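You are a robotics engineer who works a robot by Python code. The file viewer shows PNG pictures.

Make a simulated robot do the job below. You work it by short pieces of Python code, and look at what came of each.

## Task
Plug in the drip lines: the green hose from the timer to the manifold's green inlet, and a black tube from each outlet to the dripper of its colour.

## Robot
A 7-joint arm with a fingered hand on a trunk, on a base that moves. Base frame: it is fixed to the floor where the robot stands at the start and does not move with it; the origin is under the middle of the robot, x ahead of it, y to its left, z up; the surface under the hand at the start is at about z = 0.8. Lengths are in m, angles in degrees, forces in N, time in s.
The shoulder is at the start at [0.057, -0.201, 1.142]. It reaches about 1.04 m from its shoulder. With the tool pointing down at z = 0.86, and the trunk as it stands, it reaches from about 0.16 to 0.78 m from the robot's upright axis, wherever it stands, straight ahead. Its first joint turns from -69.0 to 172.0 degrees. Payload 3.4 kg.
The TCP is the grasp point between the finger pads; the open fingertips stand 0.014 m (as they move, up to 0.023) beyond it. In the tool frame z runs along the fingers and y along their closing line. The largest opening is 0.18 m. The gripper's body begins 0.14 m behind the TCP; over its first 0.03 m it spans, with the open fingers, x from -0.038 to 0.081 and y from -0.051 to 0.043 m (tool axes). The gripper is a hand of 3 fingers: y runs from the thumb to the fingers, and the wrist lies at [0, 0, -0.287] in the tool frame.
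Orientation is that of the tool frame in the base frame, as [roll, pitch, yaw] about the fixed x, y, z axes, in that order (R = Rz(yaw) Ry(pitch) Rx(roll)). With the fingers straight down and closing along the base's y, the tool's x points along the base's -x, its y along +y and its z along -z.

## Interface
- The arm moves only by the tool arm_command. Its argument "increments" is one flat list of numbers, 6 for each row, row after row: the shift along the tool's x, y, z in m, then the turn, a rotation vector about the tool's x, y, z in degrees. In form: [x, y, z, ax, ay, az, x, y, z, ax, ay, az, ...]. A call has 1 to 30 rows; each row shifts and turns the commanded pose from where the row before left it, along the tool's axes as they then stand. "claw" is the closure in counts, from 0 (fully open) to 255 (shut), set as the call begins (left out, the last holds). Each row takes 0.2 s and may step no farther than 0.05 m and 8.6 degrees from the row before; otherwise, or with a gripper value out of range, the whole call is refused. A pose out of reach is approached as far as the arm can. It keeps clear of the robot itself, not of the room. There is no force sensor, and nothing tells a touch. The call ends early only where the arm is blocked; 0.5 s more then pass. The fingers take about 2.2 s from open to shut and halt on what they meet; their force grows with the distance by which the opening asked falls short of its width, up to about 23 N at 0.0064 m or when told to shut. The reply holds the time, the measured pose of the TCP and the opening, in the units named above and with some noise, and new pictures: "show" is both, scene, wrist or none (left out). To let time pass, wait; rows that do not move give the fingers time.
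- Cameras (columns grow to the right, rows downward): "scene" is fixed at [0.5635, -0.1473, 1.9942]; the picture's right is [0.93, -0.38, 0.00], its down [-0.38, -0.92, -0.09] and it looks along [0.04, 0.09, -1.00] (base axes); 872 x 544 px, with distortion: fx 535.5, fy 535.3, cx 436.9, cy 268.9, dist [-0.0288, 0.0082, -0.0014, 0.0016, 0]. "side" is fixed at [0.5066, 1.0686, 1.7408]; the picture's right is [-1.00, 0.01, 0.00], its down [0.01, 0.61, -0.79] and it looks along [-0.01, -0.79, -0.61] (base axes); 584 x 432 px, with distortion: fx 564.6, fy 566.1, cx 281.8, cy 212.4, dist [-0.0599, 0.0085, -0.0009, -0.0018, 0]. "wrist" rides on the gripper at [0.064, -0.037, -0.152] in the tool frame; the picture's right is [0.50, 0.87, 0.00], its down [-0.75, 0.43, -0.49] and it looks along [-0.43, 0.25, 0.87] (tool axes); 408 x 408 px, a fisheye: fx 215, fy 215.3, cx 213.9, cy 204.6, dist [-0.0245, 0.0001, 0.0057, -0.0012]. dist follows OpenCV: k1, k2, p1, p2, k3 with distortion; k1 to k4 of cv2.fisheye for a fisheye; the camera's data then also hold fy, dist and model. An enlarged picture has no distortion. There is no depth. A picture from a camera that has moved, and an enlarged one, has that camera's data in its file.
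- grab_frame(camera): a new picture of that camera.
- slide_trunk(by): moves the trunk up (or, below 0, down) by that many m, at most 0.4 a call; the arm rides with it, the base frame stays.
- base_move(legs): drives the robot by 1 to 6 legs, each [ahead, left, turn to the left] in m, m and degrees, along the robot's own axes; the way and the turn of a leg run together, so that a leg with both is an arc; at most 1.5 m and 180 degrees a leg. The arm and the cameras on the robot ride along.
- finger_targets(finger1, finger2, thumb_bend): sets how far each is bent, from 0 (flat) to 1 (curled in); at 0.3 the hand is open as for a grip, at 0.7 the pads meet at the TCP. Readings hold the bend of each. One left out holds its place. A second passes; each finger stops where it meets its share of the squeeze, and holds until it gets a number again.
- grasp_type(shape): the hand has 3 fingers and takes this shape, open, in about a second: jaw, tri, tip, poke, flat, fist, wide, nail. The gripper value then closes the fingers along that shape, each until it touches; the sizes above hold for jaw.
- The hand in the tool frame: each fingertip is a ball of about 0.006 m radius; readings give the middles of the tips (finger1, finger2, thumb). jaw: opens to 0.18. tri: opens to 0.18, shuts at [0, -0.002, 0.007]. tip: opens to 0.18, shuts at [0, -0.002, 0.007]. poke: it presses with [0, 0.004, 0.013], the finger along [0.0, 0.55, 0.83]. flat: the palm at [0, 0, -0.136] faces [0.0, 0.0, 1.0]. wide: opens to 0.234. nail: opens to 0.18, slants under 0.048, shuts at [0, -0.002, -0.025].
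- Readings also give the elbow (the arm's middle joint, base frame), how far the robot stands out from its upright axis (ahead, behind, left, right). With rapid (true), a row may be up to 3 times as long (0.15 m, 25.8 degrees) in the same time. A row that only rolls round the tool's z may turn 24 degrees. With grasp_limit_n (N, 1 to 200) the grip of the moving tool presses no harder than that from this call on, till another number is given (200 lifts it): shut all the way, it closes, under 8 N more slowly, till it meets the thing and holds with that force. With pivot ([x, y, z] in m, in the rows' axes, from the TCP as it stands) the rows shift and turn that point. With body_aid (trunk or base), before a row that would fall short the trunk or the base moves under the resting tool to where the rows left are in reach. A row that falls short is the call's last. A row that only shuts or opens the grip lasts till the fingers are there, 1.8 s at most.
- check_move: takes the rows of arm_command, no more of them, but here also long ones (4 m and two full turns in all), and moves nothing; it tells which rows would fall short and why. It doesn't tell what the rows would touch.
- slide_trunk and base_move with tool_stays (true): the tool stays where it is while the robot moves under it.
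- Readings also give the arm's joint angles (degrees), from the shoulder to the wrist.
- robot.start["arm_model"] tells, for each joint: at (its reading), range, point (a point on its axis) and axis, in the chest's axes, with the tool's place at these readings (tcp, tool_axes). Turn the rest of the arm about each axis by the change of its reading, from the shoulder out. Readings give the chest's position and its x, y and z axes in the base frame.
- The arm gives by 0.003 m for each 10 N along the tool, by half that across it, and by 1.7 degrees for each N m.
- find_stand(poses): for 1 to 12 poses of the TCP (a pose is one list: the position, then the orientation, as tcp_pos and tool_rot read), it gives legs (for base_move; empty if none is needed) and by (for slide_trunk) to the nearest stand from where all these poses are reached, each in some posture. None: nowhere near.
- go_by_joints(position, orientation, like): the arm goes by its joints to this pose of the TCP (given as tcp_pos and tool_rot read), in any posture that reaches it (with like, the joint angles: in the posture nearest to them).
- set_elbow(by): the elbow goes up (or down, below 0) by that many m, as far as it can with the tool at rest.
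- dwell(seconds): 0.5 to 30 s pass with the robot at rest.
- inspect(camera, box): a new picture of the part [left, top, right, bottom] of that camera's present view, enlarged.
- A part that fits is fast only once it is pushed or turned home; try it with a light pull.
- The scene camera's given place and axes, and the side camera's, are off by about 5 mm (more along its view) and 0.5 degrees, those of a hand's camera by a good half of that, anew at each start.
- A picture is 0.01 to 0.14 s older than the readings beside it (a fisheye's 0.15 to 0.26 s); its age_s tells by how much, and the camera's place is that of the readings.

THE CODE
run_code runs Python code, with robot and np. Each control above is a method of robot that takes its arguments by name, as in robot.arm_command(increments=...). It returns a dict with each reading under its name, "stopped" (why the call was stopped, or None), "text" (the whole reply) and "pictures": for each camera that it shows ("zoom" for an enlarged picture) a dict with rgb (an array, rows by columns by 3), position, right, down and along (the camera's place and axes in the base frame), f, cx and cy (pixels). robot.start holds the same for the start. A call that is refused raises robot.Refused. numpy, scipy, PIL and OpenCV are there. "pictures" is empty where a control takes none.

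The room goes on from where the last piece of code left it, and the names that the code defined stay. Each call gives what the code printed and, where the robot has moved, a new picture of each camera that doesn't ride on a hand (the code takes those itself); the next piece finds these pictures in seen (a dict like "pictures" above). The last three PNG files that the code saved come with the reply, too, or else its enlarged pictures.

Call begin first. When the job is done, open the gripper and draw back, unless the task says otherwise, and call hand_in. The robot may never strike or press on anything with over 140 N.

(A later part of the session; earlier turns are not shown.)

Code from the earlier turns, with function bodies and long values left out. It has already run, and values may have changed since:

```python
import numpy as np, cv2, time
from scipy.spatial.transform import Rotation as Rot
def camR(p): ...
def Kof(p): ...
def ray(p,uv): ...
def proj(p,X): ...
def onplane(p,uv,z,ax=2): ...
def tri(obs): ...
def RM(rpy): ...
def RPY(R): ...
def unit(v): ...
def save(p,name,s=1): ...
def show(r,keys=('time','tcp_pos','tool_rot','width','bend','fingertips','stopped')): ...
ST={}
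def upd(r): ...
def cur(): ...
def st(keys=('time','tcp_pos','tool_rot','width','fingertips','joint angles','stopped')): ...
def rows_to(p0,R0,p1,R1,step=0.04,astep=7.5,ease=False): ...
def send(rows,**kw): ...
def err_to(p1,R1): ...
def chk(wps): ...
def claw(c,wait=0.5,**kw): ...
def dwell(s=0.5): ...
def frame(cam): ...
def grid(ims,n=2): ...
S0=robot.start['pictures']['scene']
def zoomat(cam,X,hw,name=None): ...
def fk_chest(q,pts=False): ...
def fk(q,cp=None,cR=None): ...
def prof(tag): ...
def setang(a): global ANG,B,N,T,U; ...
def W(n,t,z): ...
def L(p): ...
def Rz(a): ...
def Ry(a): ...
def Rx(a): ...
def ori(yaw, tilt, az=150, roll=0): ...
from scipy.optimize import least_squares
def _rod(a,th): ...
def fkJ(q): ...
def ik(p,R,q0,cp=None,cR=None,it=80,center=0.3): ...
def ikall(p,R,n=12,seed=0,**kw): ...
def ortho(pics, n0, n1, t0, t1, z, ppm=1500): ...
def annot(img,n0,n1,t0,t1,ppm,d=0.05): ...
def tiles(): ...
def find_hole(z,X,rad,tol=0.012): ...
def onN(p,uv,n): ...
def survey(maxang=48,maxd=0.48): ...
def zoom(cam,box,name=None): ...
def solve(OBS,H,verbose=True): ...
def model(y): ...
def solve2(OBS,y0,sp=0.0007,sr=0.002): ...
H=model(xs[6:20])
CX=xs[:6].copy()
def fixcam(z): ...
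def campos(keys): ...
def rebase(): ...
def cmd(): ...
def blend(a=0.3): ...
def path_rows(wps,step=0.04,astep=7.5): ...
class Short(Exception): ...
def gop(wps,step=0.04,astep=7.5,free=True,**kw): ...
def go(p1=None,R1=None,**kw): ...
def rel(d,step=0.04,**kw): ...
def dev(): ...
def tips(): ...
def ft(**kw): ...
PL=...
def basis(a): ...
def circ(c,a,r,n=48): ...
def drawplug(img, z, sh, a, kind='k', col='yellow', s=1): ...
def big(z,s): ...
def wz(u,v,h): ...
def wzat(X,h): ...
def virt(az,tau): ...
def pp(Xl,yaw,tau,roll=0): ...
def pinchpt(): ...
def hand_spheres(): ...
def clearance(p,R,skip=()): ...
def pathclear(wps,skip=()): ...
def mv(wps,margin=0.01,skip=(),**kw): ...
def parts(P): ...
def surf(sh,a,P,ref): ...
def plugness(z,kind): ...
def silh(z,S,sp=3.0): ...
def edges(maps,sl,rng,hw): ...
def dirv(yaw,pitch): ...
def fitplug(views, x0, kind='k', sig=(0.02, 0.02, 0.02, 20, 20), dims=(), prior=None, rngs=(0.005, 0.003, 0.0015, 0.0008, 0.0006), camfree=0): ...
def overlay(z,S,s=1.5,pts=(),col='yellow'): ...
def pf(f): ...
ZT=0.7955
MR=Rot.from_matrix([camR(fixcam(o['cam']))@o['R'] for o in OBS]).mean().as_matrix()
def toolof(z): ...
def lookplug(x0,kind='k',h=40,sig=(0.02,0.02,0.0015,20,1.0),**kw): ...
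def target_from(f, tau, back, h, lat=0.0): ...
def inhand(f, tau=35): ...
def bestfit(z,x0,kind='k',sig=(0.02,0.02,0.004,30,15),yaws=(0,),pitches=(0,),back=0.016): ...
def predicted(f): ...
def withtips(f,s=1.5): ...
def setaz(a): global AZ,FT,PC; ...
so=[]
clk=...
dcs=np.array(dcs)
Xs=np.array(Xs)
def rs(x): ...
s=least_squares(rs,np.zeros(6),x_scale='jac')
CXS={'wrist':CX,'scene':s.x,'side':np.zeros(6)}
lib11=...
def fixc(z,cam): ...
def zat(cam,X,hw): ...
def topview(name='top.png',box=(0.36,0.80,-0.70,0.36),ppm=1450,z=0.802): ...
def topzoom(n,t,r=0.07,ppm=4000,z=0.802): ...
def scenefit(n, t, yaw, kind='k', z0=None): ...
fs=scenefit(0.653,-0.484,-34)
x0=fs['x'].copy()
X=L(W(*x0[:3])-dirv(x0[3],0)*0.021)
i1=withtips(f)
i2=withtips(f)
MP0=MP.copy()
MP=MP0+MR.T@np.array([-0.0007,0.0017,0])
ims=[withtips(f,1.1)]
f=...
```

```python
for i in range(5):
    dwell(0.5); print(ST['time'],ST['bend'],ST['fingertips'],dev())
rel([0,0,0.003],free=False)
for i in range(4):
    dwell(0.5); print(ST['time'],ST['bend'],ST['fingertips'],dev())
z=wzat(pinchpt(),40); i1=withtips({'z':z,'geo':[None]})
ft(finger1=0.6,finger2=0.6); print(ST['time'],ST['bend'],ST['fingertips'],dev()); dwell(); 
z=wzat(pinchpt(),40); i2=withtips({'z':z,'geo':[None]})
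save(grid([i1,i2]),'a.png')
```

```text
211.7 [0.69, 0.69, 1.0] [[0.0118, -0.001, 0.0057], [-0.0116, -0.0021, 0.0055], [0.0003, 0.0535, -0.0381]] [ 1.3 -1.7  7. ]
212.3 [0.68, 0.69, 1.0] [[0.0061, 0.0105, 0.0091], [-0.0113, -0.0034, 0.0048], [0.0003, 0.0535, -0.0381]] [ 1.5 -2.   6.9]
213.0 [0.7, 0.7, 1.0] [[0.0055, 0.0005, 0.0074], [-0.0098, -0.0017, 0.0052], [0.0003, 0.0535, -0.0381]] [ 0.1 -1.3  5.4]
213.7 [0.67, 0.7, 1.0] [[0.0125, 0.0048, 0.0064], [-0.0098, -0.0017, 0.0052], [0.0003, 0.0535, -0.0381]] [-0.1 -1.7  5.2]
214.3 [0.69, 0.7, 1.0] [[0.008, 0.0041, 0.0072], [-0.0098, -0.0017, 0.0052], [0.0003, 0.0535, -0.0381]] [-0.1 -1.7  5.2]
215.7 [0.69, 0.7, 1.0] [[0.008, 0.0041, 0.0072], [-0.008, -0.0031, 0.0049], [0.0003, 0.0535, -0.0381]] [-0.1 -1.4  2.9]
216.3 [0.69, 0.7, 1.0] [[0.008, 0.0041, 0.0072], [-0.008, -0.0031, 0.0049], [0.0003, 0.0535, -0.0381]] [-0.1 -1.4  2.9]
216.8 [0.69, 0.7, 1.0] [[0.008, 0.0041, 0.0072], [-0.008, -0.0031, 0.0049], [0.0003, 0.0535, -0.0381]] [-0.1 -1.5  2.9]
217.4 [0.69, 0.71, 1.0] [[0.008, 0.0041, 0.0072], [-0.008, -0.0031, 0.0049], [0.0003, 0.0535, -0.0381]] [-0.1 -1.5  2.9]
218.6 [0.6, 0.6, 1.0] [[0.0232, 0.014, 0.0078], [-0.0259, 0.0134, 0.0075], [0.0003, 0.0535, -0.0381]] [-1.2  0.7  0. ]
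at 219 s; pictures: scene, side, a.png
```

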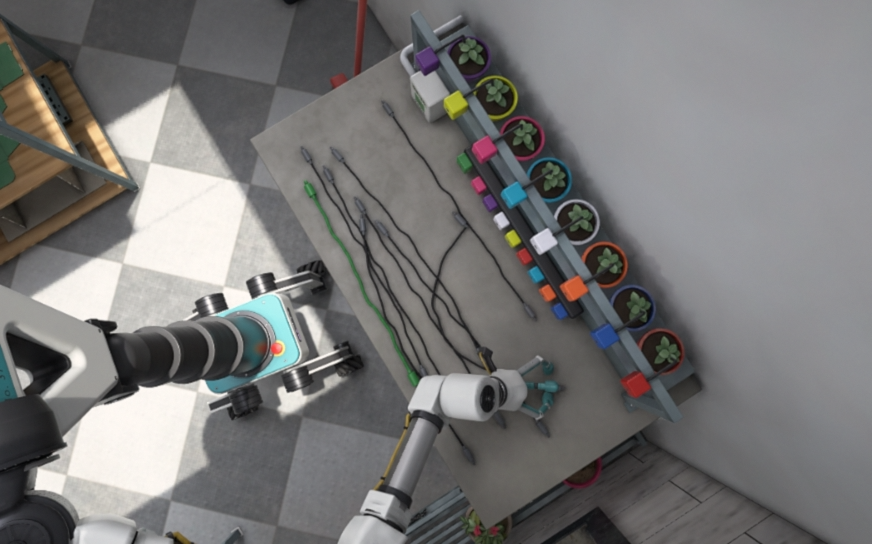

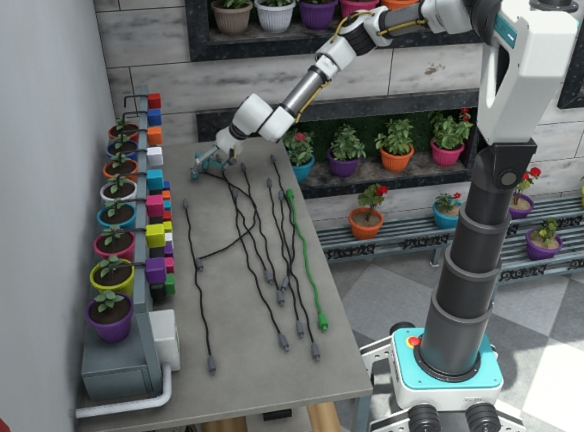

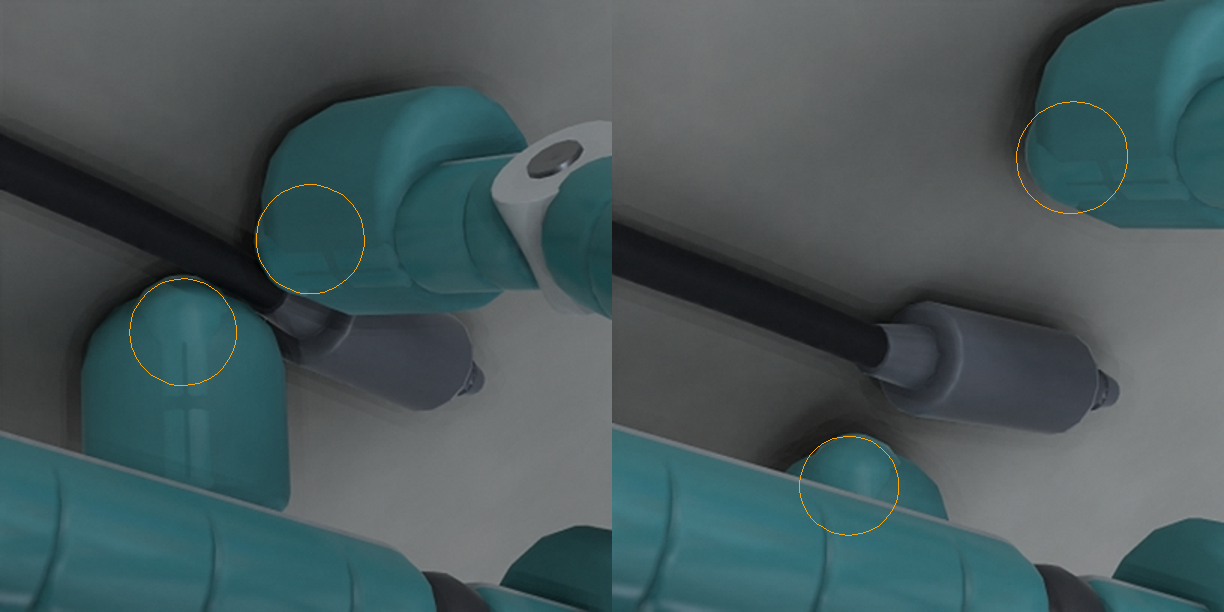

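```python
rel([0,0,0.012]); dwell()
z=wzat(pinchpt(),45); f=bestfit(z,x0+np.r_[L(dirv(x0[3],0))*0.012,0,0],yaws=(-6,0,6),sig=(0.02,0.02,0.0015,20,1.5)); pf(f); x0=f['x'].copy(); x0[2]=ZT+0.0069; x0[4]=0
ft(finger1=0.64,finger2=0.64)
mv(target_from(f,35,0.020,0.010),margin=-0.02); dwell(); f=lookplug(x0); print(inhand(f),dev())
def center(f,x0,back,h,tau=35,kind='k',tol=(1.0,0.45,0.5),it=5):
    for i in range(it):
        ih=inhand(f,tau); e=np.array([ih[0]-back*1000,ih[1],ih[2]+h*1000])
        if np.all(np.abs(e)<tol) and abs(ih[3])<1.5: break
        mv(target_from(f,tau,back,h),margin=-0.02,free=False); dwell(); f=lookplug(x0,kind); print('  c',inhand(f,tau),dev())
    return f
f=center(f,x0,0.020,0.006); ims=[withtips(f,1.1)]
ft(finger1=0.69,finger2=0.69); print(ST['time'],ST['bend'],ST['fingertips'][:2],dev())
for i in range(3):
    dwell(0.5); z=wzat(pinchpt(),40); f=bestfit(z,f['x'],yaws=(-10,0,10)); print(ST['time'],ST['bend'],ST['fingertips'][:2],inhand(f),f['n'],dev()); ims.append(withtips(f,1.1))
save(grid(ims,2),'a.png')
```

```text
fit [  0.675   -0.5029   0.8024 -47.3828  -0.0465] sd [1.79 2.13 1.49 8.47 1.5 ] [(9, 166)] 0.42 {}
[ 32.13  -4.24 -11.23  12.87   0.23] [ 1.   0.6 -0.8]
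  c [14.68  0.69 -6.35  3.25 -0.21] [1.  1.6 1.4]
  c [29.66  0.95 -5.57  0.17  0.24] [-0.6 -0.7  1. ]
  c [ -2.74  -0.86  -6.53 -24.27   0.02] [-0.6  0.2  1.4]
  c [36.31  3.08 -4.85  7.26  0.29] [-0.5 -0.4  0.8]
  c [19.59  0.44 -7.19  0.87  0.16] [0.5 1.  1.4]
233.5 [0.68, 0.68, 1.0] [[0.0092, 0.0038, 0.008], [-0.0114, 0.0039, 0.0092]] [1.3 0.3 3. ]
234.0 [0.68, 0.68, 1.0] [[0.0111, 0.0035, 0.0092], [-0.0101, 0.0045, 0.0076]] [22.24  3.94 -8.48 13.06  0.99] [(40, 192)] [1.2 0.3 2.9]
234.5 [0.68, 0.68, 1.0] [[0.0111, 0.0035, 0.0092], [-0.0101, 0.0045, 0.0076]] [21.53  3.77 -8.48  8.22 -4.76] [(39, 177)] [1.2 0.3 2.9]
235.0 [0.68, 0.68, 1.0] [[0.0111, 0.0035, 0.0092], [-0.0101, 0.0045, 0.0076]] [20.97  4.28 -7.71 11.89 -0.15] [(40, 191)] [1.2 0.3 2.9]
at 235 s; pictures: scene, side, a.png
```

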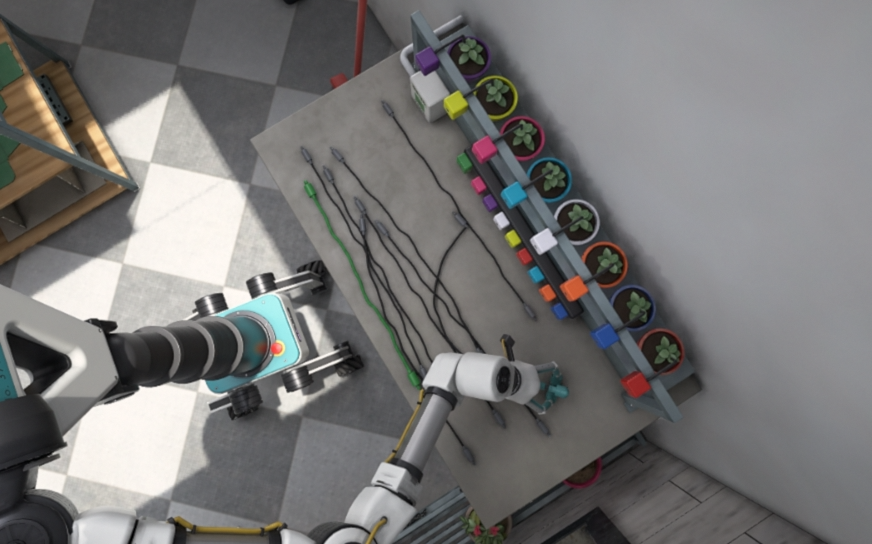

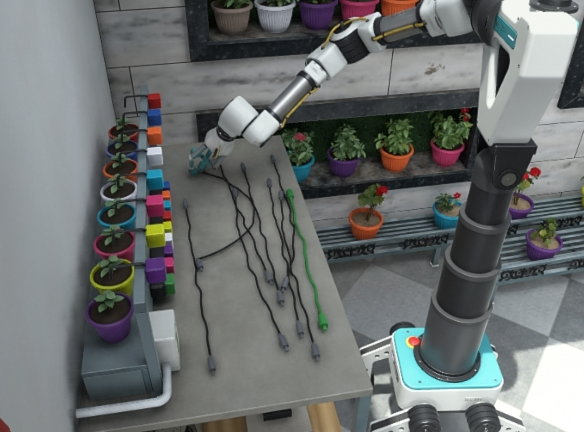

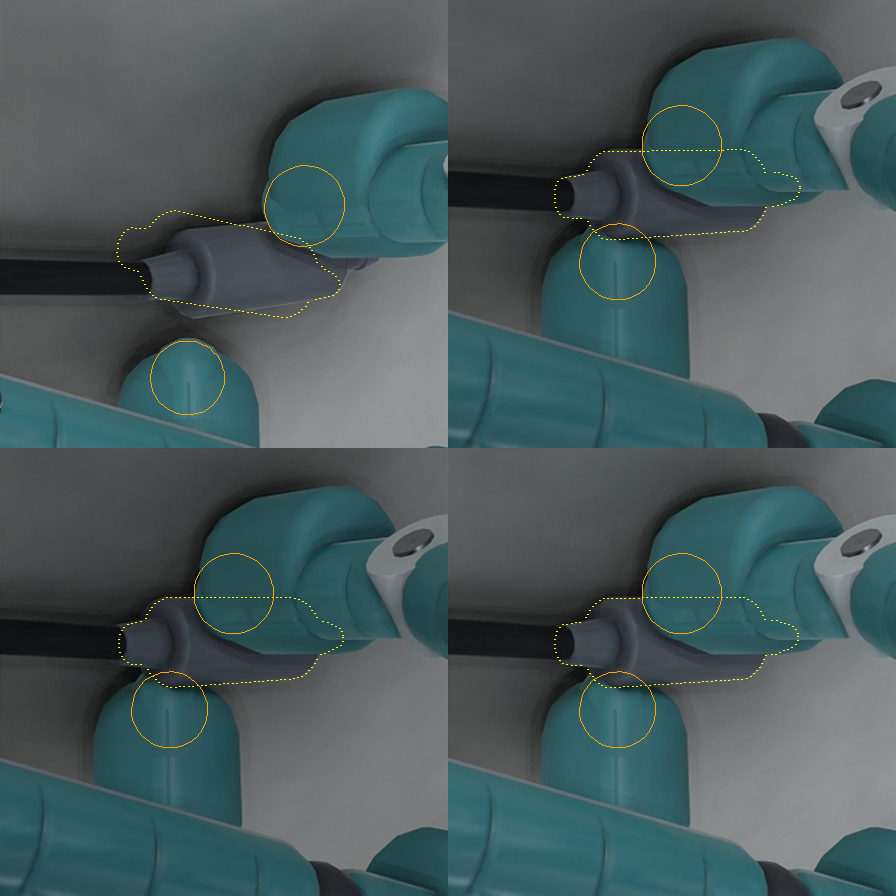

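```python
lib12=r'''
_TH2=np.linspace(0,2*np.pi,20,endpoint=False);_C2=np.cos(_TH2);_S2=np.sin(_TH2)
def chroma(z):
    im=cv2.GaussianBlur(z['rgb'].astype(np.float32),(0,0),1.0);r,g,b=im[...,0],im[...,1],im[...,2];m=(r+g+b)/3+8
    return (g-r)/m,(b-g)/m,m
PCH={'k':(0.02,0.135)}
def plugness(z,kind):
    c1,c2,m=chroma(z)
    if kind=='g':
        s=np.clip((np.minimum(c1,-c2)-0.05)/0.3,0,1); bad=(c1>0.32)&(c2>-0.17)&(c2<0.25)
    else:
        s=np.clip((c2-0.5*np.abs(c1-PCH['k'][0])+0.0)/0.11,0,1)*np.clip((0.36-c2)/0.1,0,1)*np.clip((m-44)/10,0,1)*np.clip((190-m)/30,0,1)
        bad=((c1>0.32)&(c2>-0.17)&(c2<0.25))
    bad=cv2.morphologyEx(bad.astype(np.uint8),cv2.MORPH_OPEN,np.ones((3,3),np.uint8))
    return s,cv2.dilate(bad,np.ones((5,5),np.uint8))>0
class Scorer:
    def __init__(s,z,kind,ds=2):
        m,bad=plugness(z,kind); v=(m-0.45)*(~bad); s.v=cv2.resize(v.astype(np.float32),None,fx=1/ds,fy=1/ds,interpolation=cv2.INTER_AREA); s.ds=ds
        s.R=camR(z);s.p=np.array(z['position']);s.f=z['f']/ds;s.c=(np.array([z['cx'],z['cy']])+.5)/ds-.5;s.pr=parts(PL[kind]);s.bad=cv2.resize(bad.astype(np.float32),None,fx=1/ds,fy=1/ds,interpolation=cv2.INTER_AREA)
        s.xr=np.array([q for pr in s.pr for q in pr]);s.ix=np.cumsum([0]+[len(pr)*20 for pr in s.pr])
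    def mask(s,x,grow=0):
        a=s.R@dirv(x[3],x[4]);u=unit(np.cross(a,[0.05,0.1,1.]));v=np.cross(a,u);c=s.R@(B@x[:3]-s.p)
        P=c+s.xr[:,0,None,None]*a+(s.xr[:,1,None,None]+grow)*(_C2[:,None]*u+_S2[:,None]*v);P=P.reshape(-1,3);uv=(P[:,:2]/P[:,2:]*s.f+s.c)*16
        M=np.zeros(s.v.shape,np.uint8)
        for i in range(4): cv2.fillConvexPoly(M,cv2.convexHull(uv[s.ix[i]:s.ix[i+1]].astype(np.int32)),1,shift=4)
        return M
    def __call__(s,x): return float(s.v[s.mask(x)>0].sum())
def search(z,x0,kind,spread,n=900,seed=0):
    sc=Scorer(z,kind);rg=np.random.default_rng(seed);hb=PL[kind]['Lb']/2
    def tox(y): return np.r_[y[:3]+L(dirv(y[3],y[4]))*hb,y[3:]]
    y0=np.r_[np.array(x0[:3])-L(dirv(x0[3],x0[4]))*hb,x0[3:]];sp=np.array(spread,float)
    ppm=sc.f/abs((B@y0[:3]-sc.p)@sc.R[2]);A=(ppm*0.014)*(ppm*0.03)*0.55
    def val(y): return sc(tox(y))/A-0.01*np.sum(((y-y0)/sp)**2)
    Y=y0+rg.normal(size=(n//2,5))*sp;Y[0]=y0;V=np.array([val(y) for y in Y])
    for it in range(9):
        i=np.argsort(-V)[:10];E=Y[i];C=np.cov((E/sp).T)+np.eye(5)*(0.25*0.62**it)**2
        Yn=E[rg.integers(0,4,70)]+rg.multivariate_normal(np.zeros(5),C,70)*sp;Y=np.vstack([E,Yn]);V=np.r_[V[i],[val(y) for y in Yn]]
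    return tox(Y[V.argmax()])
def quality(z,x,kind):
    sc=Scorer(z,kind);M=sc.mask(x)>0;O=(cv2.dilate(M.astype(np.uint8),np.ones((9,9),np.uint8))>0)&~(cv2.dilate(M.astype(np.uint8),np.ones((3,3),np.uint8))>0);g=sc.bad<0.1
    return round(float(np.mean(sc.v[M&g]>0)),2),round(float(np.mean(sc.v[O&g]>0)),2),round(float(np.mean(g[M])),2)
def measure(z,x0,kind='k',spread=(0.006,0.006,0.0005,10,0.7),sig=None):
    x=search(z,x0,kind,spread);sg=np.array(spread)*[3,3,3,3,1.5] if sig is None else sig
    f=fitplug([z],x,kind,sig=sg,prior=x0,rngs=(0.0015,0.001,0.0007,0.0005));f['z']=z;f['q']=quality(z,f['x'],kind)
    p,R=toolof(z);f['sh_t']=R.T@(W(*f['x'][:3])-p);f['a_t']=R.T@dirv(*f['x'][3:5])
    f['ok']=f['q'][0]>0.85 and f['q'][1]<0.25 and f['n'][0][0]>=30 and f['med']<0.9
    return f
def lookplug(x0,kind='k',h=42,spread=(0.005,0.005,0.0005,8,0.7)):
    return measure(wzat(W(*x0[:3])-dirv(x0[3],x0[4])*0.012,h),x0,kind,spread)
def lookheld(f,kind='k',spread=(0.003,0.003,0.003,8,10),h=40):
    z=wzat(pinchpt()+cur()[1]@f['a_t']*0.008,h);p,R=toolof(z);a=L(R@f['a_t'])
    return measure(z,np.r_[L(p+R@f['sh_t']),np.degrees(np.arctan2(a[1],a[0])),np.degrees(np.arcsin(a[2]))],kind,spread)
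def pq(f,tau=35): print(' inhand',inhand(f,tau),'x',f['x'].round(4),f['n'],f['med'],f['q'],'OK' if f['ok'] else 'BAD')
'''
open('lib12.py','w').write(lib12); exec(lib12)
t0=time.time(); f=lookheld(f); pq(f); print(time.time()-t0); ims=[withtips(f,1.1)]
c1,c2,m=chroma(f['z']); M=cv2.resize(Scorer(f['z'],'k').mask(f['x'],-0.001),(408,408))>0; M&=~plugness(f['z'],'k')[1]; print([np.percentile(c[M],[5,50,95]) for c in (c1,c2,m)])
for dz in (0.01,0.03):
    rel([0,0,dz],step=0.005); dwell(); print(ST['bend'],ST['fingertips'][:2]); f=lookheld(f); pq(f); ims.append(withtips(f,1.1))
ims.append(np.uint8(np.dstack([plugness(f['z'],'k')[0]*255]*3)))
save(grid(ims,2),'a.png')
```

```text
inhand [22.91  3.31 -9.34  9.78 -2.07] x [  0.6824  -0.5154   0.8031 -38.3454  -1.8149] [(50, 183)] 0.31 (0.78, 0.0, 0.56) BAD
2.899651527404785
[array([0.06  , 0.0751, 0.1136]), array([0.085 , 0.1014, 0.1159]), array([46.0113, 66.4637, 73.7969])]
[0.68, 0.68, 1.0] [[0.0105, 0.0039, 0.0077], [-0.0101, 0.0015, 0.0077]]
 inhand [ 27.72  -1.72 -14.52   1.23  -3.07] x [  0.6814  -0.523    0.8058 -46.8535  -2.9138] [(39, 172)] 0.47 (0.88, 0.06, 0.6) OK
[0.68, 0.68, 1.0] [[0.0105, 0.0039, 0.0077], [-0.0099, 0.0008, 0.008]]
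 inhand [ 21.92  -0.27 -10.47  -3.35  -4.65] x [  0.6783  -0.5171   0.8395 -51.4423  -4.6629] [(37, 164)] 0.57 (0.85, 0.08, 0.62) BAD
at 239 s; pictures: scene, side, a.png
```

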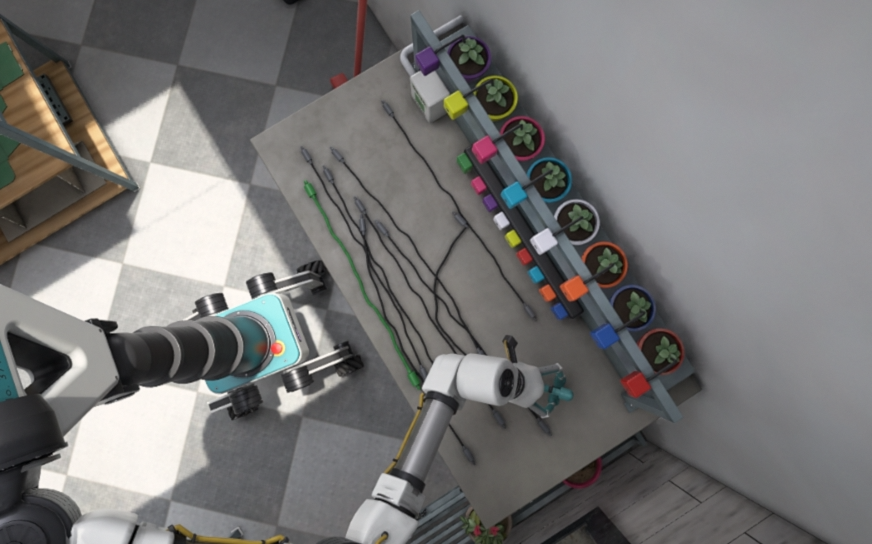

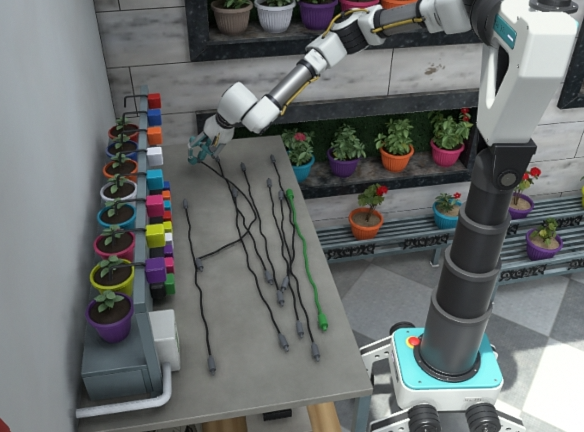

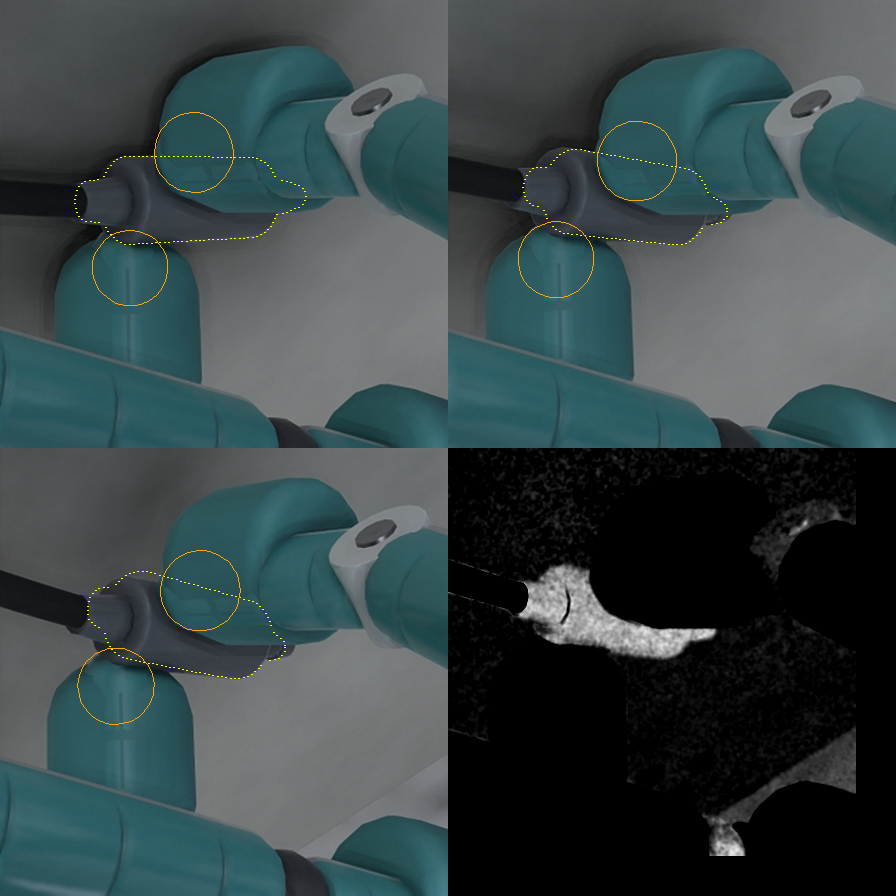

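```python
PCH['k']=(0.07,0.10)
def plugness(z,kind):
    c1,c2,m=chroma(z)
    teal=(c1>0.30)&(c2>-0.17)&(c2<0.25)
    if kind=='g': s=np.clip((np.minimum(c1,-c2)-0.05)/0.3,0,1)
    else:
        p1,p2,b2=z.get('pch',(0.07,0.10,0.015))
        s=np.clip((c2-b2-0.5*np.maximum(np.abs(c1-p1)-0.03,0))/(p2-b2),0,1)*np.clip((0.36-c2)/0.1,0,1)*np.clip((m-42)/8,0,1)*np.clip((190-m)/30,0,1)
    bad=cv2.morphologyEx(teal.astype(np.uint8),cv2.MORPH_OPEN,np.ones((3,3),np.uint8))
    return s,cv2.dilate(bad,np.ones((5,5),np.uint8))>0
f=lookheld(f); pq(f); ims=[withtips(f,1.1)]
mv(pp((0.66,-0.47,0.85),0,35),step=0.02,astep=5); dwell(); f=lookheld(f); pq(f); print(ST['fingertips'][:2]); ims.append(withtips(f,1.1))
A1=[f['z'],zat('side',pinchpt(),49),zat('scene',pinchpt(),73)]
mv(pp((0.66,-0.50,1.03),0,35),step=0.02,astep=5); dwell(); f2=lookheld(f); pq(f2); print(ST['fingertips'][:2]); ims.append(withtips(f2,1.1))
A2=[f2['z'],zat('side',pinchpt(),49),zat('scene',pinchpt(),73)]
save(grid(ims,3),'a.png')
def crop(z,X,r,s):
    u,v=np.round(proj(z,X)).astype(int); z=dict(z); pad=np.pad(z['rgb'],((r,r),(r,r),(0,0)),mode='edge'); u=np.clip(u,0,z['rgb'].shape[1]); v=np.clip(v,0,z['rgb'].shape[0])
    z['rgb']=cv2.resize(pad[v:v+2*r,u:u+2*r],None,fx=s,fy=s,interpolation=cv2.INTER_CUBIC); z['f']=z['f']*s; z['cx']=(z['cx']-(u-r)+.5)*s-.5; z['cy']=(z['cy']-(v-r)+.5)*s-.5; return z
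save(grid([overlay(crop(A[i],W(*g['x'][:3]),120,2),g['geo'][0],1) for A,g in ((A1,f),(A2,f2)) for i in (1,2)]),'b.png')
```

```text
inhand [ 22.09   0.18 -10.2    3.04   0.55] x [  0.6788  -0.5169   0.8397 -45.0618   0.5448] [(77, 178)] 0.25 (0.87, 0.0, 0.62) OK
 inhand [ 21.95  -1.42 -10.42  -1.17   1.01] x [ 0.6828 -0.472   0.8385 -1.411   0.9187] [(85, 180)] 0.21 (0.92, 0.0, 0.67) OK
[[0.0105, 0.0039, 0.0077], [-0.0099, 0.0008, 0.008]]
 inhand [25.54 -3.29 -3.11 -7.98  6.39] x [ 0.6846 -0.5007  1.024  -8.1042  6.4085] [(12, 181)] 0.29 (0.86, 0.49, 0.43) BAD
[[0.0071, 0.0048, 0.0067], [-0.0075, 0.0045, 0.007]]
at 246 s; pictures: scene, side, a.png, b.png
```

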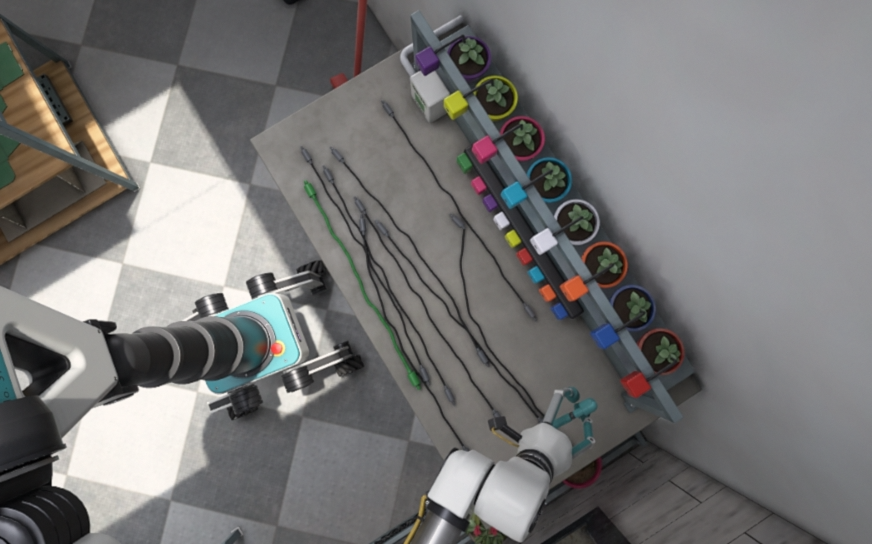

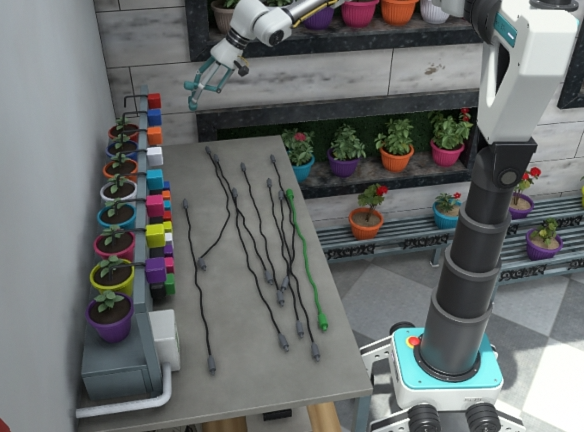

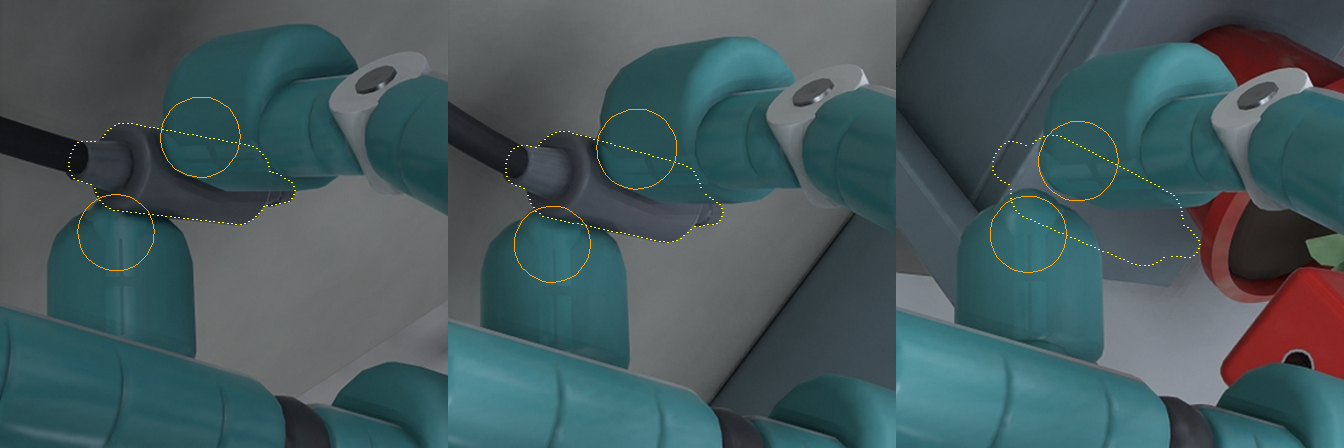

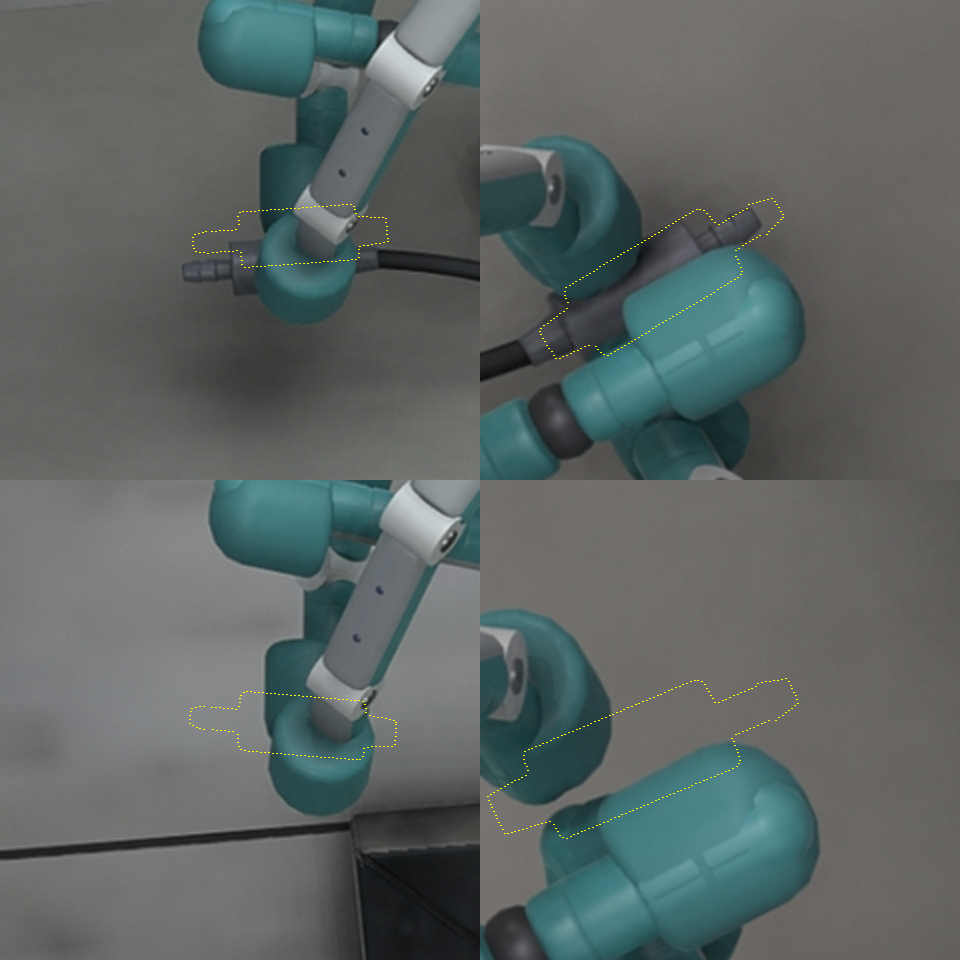

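```python
mv([pp((0.60,-0.40,1.08),0,25),(W(0.55,0.05,1.0),ori(0,0,180))]); st()
ims=[]
for sh,cs in [('flat',(0,128,255)),('fist',(0,)),('poke',(0,255)),('tri',(235,)),('wide',(235,))]:
    upd(robot.grasp_type(shape=sh)); dwell(0.5)
    for c in cs:
        if c: claw(c)
        print(sh,c,ST['bend'],ST['fingertips'],ST['width']); ims.append(zoomat('side',cur()[0]+[0,0,0.05],70))
save(grid(ims,3),'a.png',0.9); topview('b.png');
```

```text
{'time': 250.5, 'tcp_pos': [0.534, 0.1436, 0.9976], 'tool_rot': [180.0, 0.1, -170.1], 'width': 0.0521, 'fingertips': [[0.0078, 0.0052, 0.0066], [-0.0075, 0.0045, 0.007], [0.0003, 0.0535, -0.0381]], 'joint angles': [90.4, 3.7, -102.5, 89.7, 90.0, -77.6, -13.8], 'stopped': None}
flat 0 [0.68, 0.7, 0.0] [[-0.0005, 0.0078, 0.0212], [-0.0009, -0.0031, 0.0198], [0.0009, 0.0789, -0.0189]] 0.0
flat 128 [0.68, 0.7, 0.0] [[-0.0005, 0.0078, 0.0212], [-0.0009, -0.0031, 0.0198], [0.0009, 0.0789, -0.0189]] 0.0
flat 255 [0.68, 0.7, 0.0] [[-0.0005, 0.0078, 0.0212], [-0.0009, -0.0031, 0.0198], [0.0009, 0.0789, -0.0189]] 0.0
fist 0 [1.0, 1.0, 0.7] [[-0.0409, -0.0251, -0.1223], [0.0374, -0.0197, -0.142], [0.0001, 0.0861, -0.0372]] 0.0
poke 0 [0.75, 0.74, 0.7] [[0.013, 0.0087, -0.0463], [-0.0131, 0.0082, -0.0466], [0.0001, 0.0, 0.0067]] 0.0
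poke 255 [0.75, 0.74, 0.7] [[0.013, 0.0087, -0.0463], [-0.0131, 0.0082, -0.0466], [0.0001, 0.0, 0.0067]] 0.0
tri 235 [0.67, 0.67, 0.67] [[0.0117, 0.0073, 0.0069], [-0.0116, 0.0072, 0.0069], [0.0003, -0.0131, 0.0068]] 0.0135
wide 235 [0.66, 0.66, 0.66] [[0.0125, 0.0066, 0.0068], [-0.013, 0.0074, 0.0073], [0.0003, -0.0159, 0.0071]] 0.0177
at 273 s; pictures: scene, side, a.png, b.png
```

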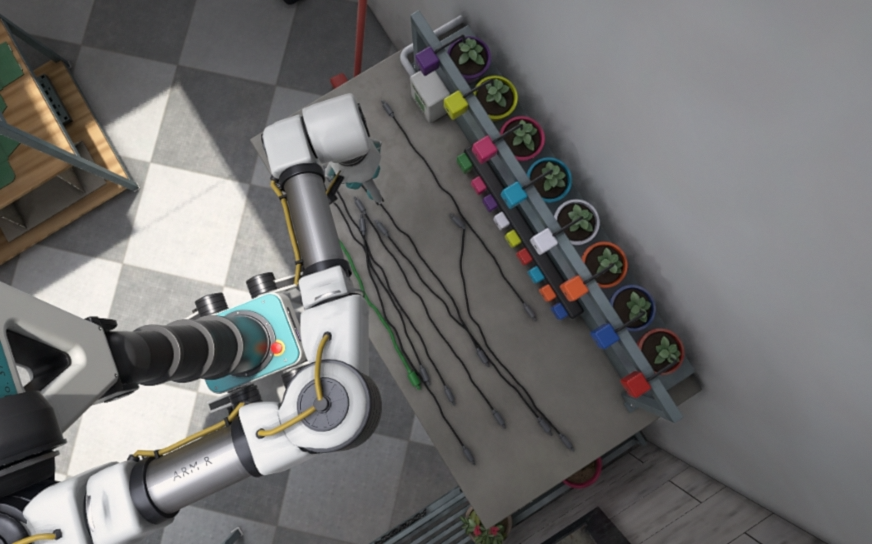

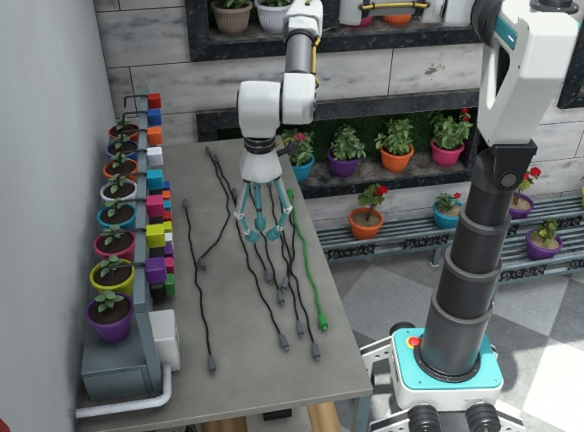

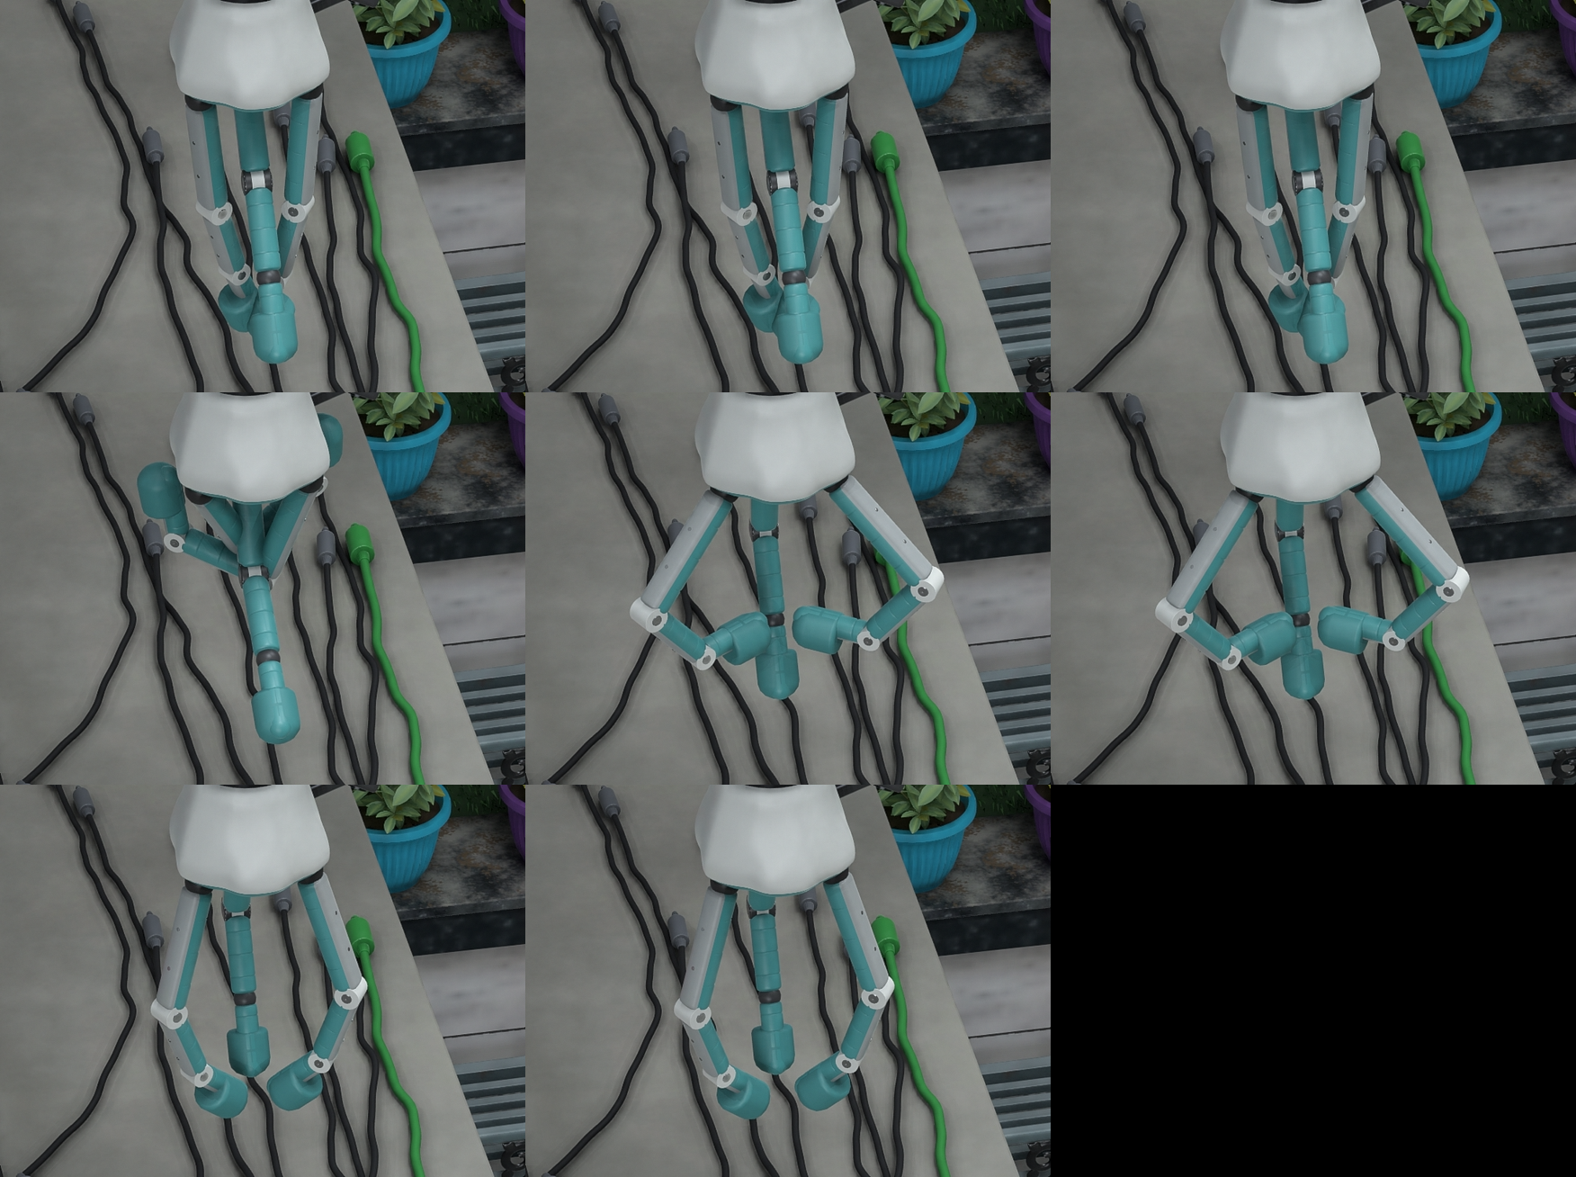

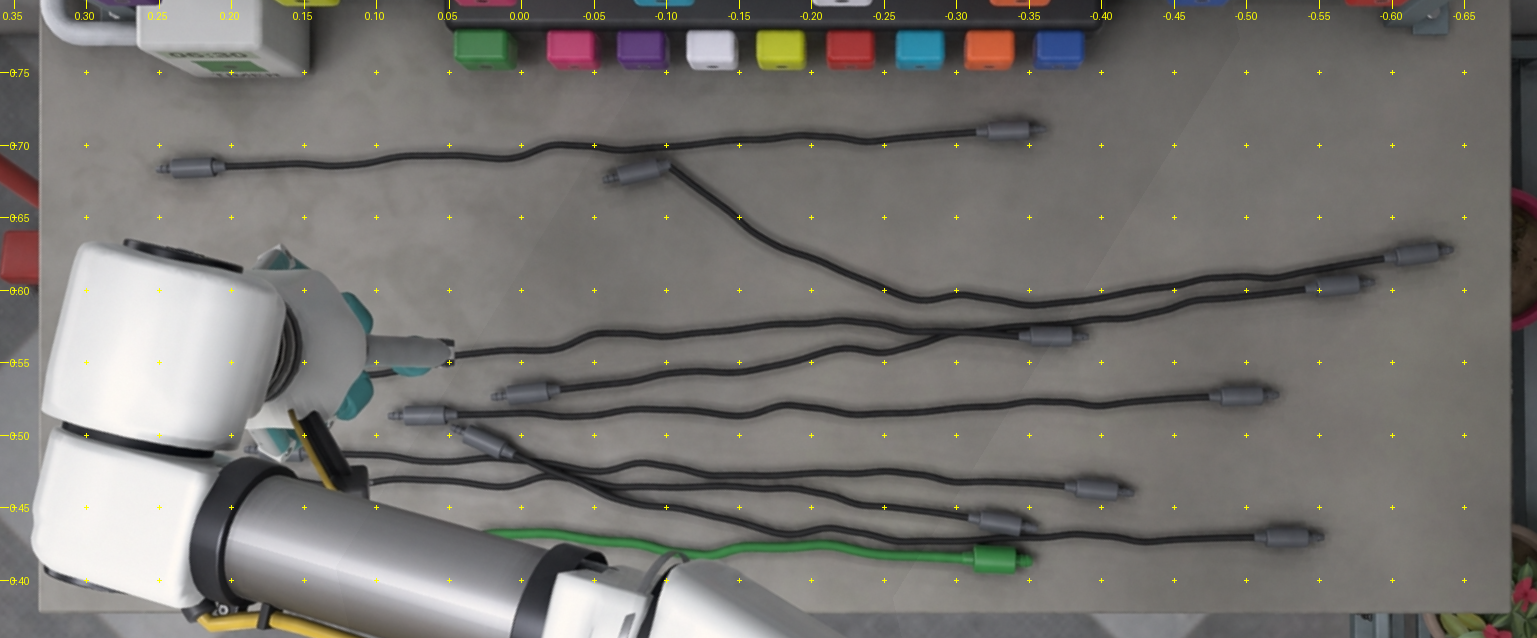

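```python
upd(robot.grasp_type(shape='jaw')); ft(finger1=0.5,finger2=0.5,thumb_bend=0.6); ft(thumb_bend=1.0); ft(finger1=0.64,finger2=0.64,thumb_bend=1.0); print(ST['bend'],ST['fingertips'])
def scenefit(n,t,yaw,kind='k',z0=None):
    z0=ZT+PL[kind]['R'] if z0 is None else z0
    Z=zat('scene',W(n,t,z0),73); s=L(W(n,t,z0)+dirv(yaw,0)*PL[kind]['Lb']/2); Z=crop(Z,W(n,t,z0),130,1); Z['pch']=(0.0,0.075,-0.03)
    return measure(Z,np.r_[s,yaw,0],kind,spread=(0.004,0.004,0.0002,8,0.3))
fs=scenefit(0.528,-0.497,-88); pq(fs); x0=fs['x'].copy()
c1,c2,m=chroma(fs['z']); M=cv2.resize(Scorer(fs['z'],'k').mask(fs['x'],-0.001),c1.shape)>0; print([np.percentile(c[M],[5,50,95]) for c in (c1,c2,m)],[np.median(c[~M]) for c in (c1,c2,m)])
X=L(W(*x0[:3])-dirv(x0[3],0)*0.02)
mv([pp((0.6,-0.25,1.0),-20,30),pp((X[0]+0.03,X[1],0.92),x0[3]+20,35),pp((X[0],X[1],0.825),x0[3],35)],margin=0.004); dwell()
f=lookplug(x0); pq(f)
def center(f,back,h,tau=35,kind='k',tol=(1.2,0.5,0.5),it=6):
    for i in range(it):
        if not f['ok']: save(withtips(f),'bad.png'); raise Short('bad fit')
        ih=inhand(f,tau); e=np.array([ih[0]-back*1000,ih[1],ih[2]+h*1000])
        if np.all(np.abs(e)<tol) and abs(ih[3])<1.5: break
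        p1,R1=target_from(f,tau,back,h); pc,Rc=cmd()
        if np.linalg.norm(p1-pc)<0.003: p1=pc+(p1-pc)*0.8
        mv((p1,R1),margin=-0.02,free=False); dwell(); x=f['x'].copy(); x[2]=ZT+PL[kind]['R']; x[4]=0
        f=lookplug(x,kind,spread=(0.002,0.002,0.0005,3,0.7)); print('  c',inhand(f,tau),dev(),f['q'],f['n'])
    return f
f=center(f,0.020,0.009,tol=(3,1,2)); f=center(f,0.020,0.005); save(withtips(f),'a.png')
```

```text
[0.64, 0.64, 1.0] [[0.0176, 0.0102, 0.0067], [-0.0174, 0.0106, 0.0076], [-0.0003, 0.0534, -0.0379]]
 inhand [ 814.81 -610.23 -270.46  -39.35   59.05] x [  0.5272  -0.5103   0.8023 -88.5353  -0.0473] [(162, 202)] 0.31 (0.92, 0.01, 1.0) OK
[array([0.004 , 0.0179, 0.0272]), array([0.0476, 0.0633, 0.0728]), array([ 65.0184,  85.9002, 104.5105])] [np.float32(-0.030365162), np.float32(-0.02867715), np.float32(119.143936)]
 inhand [ 21.08   1.31 -19.63   0.49  -0.21] x [  0.5267  -0.5123   0.8039 -88.2997  -0.1163] [(129, 180)] 0.27 (0.92, 0.0, 0.9) OK
  c [20.28  0.32 -9.07 -0.17 -0.24] [-1.3 -0.2  0.6] (0.91, 0.0, 0.95) [(126, 175)]
  c [20.76 -1.45 -5.86 -0.16  0.07] [-0.9 -0.6  0.1] (0.9, 0.0, 1.0) [(138, 175)]
  c [19.69  0.16 -4.93 -0.11  0.08] [ 0.1 -1.5  0.1] (0.91, 0.0, 0.98) [(127, 175)]
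at 288 s; pictures: scene, side, a.png
```

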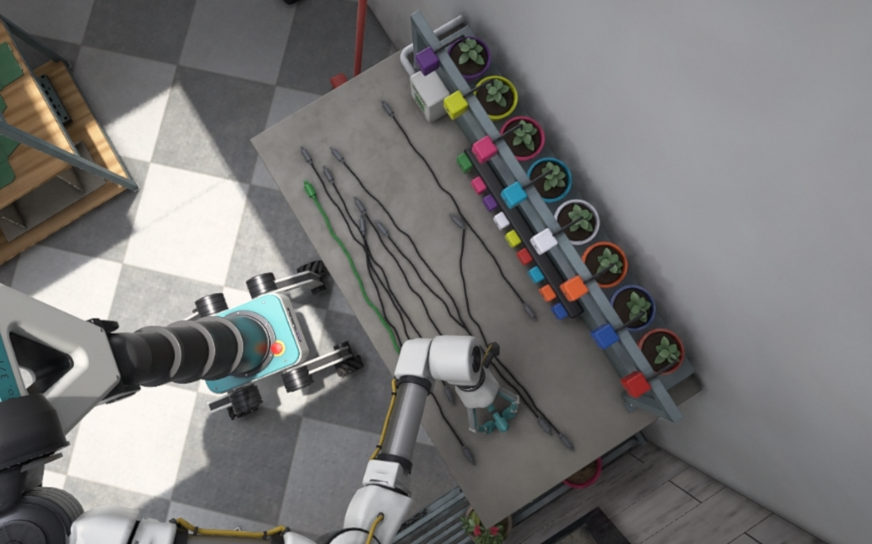

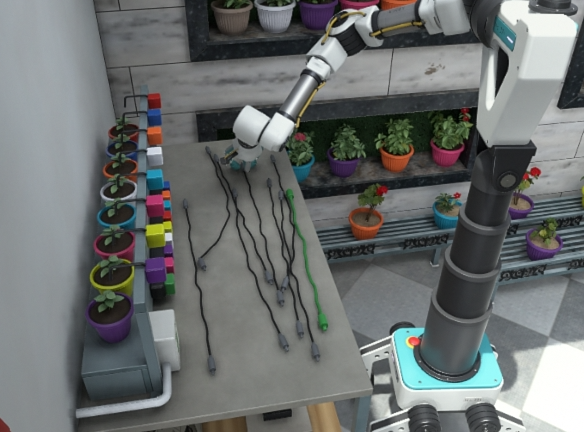

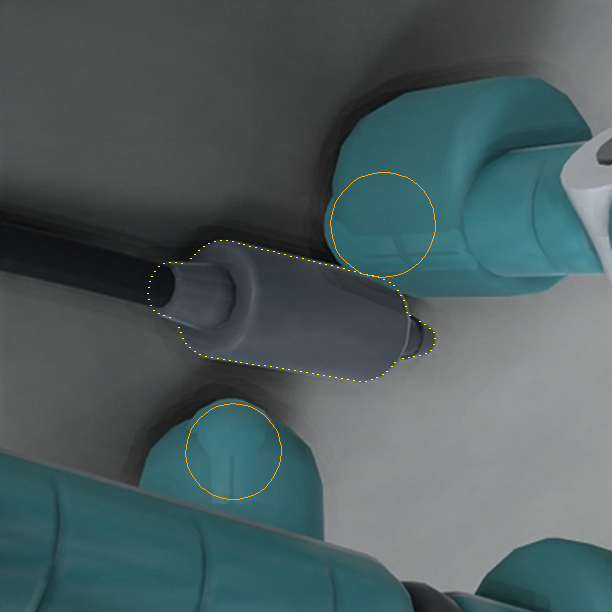

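```python
ims=[]
def rep(tag):
    global f
    f=lookheld(f,spread=(0.002,0.002,0.002,6,4)); print(tag,ST['time'],ST['bend'],ST['fingertips'][:2],dev()); pq(f); ims.append(withtips(f,1.1))
ft(finger1=0.672,finger2=0.672); dwell(); rep('touch')
rel([0,0,-0.002],free=False); dwell(); rep('down')
ft(finger1=0.72,finger2=0.72); dwell(); rep('squeeze')
rel([0,0,0.02],step=0.005,free=False); dwell(); rep('lift')
save(grid(ims,2),'a.png')
```

```text
touch 290.4 [0.67, 0.67, 1.0] [[0.0111, 0.0072, 0.007], [-0.0122, 0.0064, 0.0071]] [ 0.1 -1.2  0.3]
 inhand [18.68 -1.04 -5.01  1.52  0.09] x [  0.5267  -0.5107   0.8044 -86.75     0.2061] [(91, 181)] 0.23 (0.9, 0.0, 0.79) OK
down 291.9 [0.67, 0.67, 1.0] [[0.0121, 0.0063, 0.0077], [-0.0111, 0.0063, 0.0074]] [-0.3 -0.6  3.2]
 inhand [18.22 -1.23 -4.65 -2.61 -0.2 ] x [  0.5259  -0.5093   0.8031 -90.8483  -0.131 ] [(94, 176)] 0.31 (0.9, 0.0, 0.87) OK
squeeze 293.3 [0.68, 0.68, 1.0] [[0.0106, 0.0034, 0.0069], [-0.0116, 0.0043, 0.0078]] [ 1.  -1.5  3.2]
 inhand [16.63 -0.14 -5.67  1.44 -0.23] x [  0.5276  -0.5111   0.8036 -86.8781   0.0317] [(83, 182)] 0.26 (0.91, 0.0, 0.78) OK
lift 295.2 [0.68, 0.69, 1.0] [[0.0109, 0.0027, 0.0073], [-0.0102, 0.0008, 0.0073]] [-0.1  0.3 -0.1]
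 inhand [15.55 -2.62 -8.21 -6.4  -0.4 ] x [  0.5256  -0.5072   0.8169 -95.0223  -0.5172] [(83, 174)] 0.28 (0.9, 0.0, 0.82) OK
at 295 s; pictures: scene, side, a.png
```

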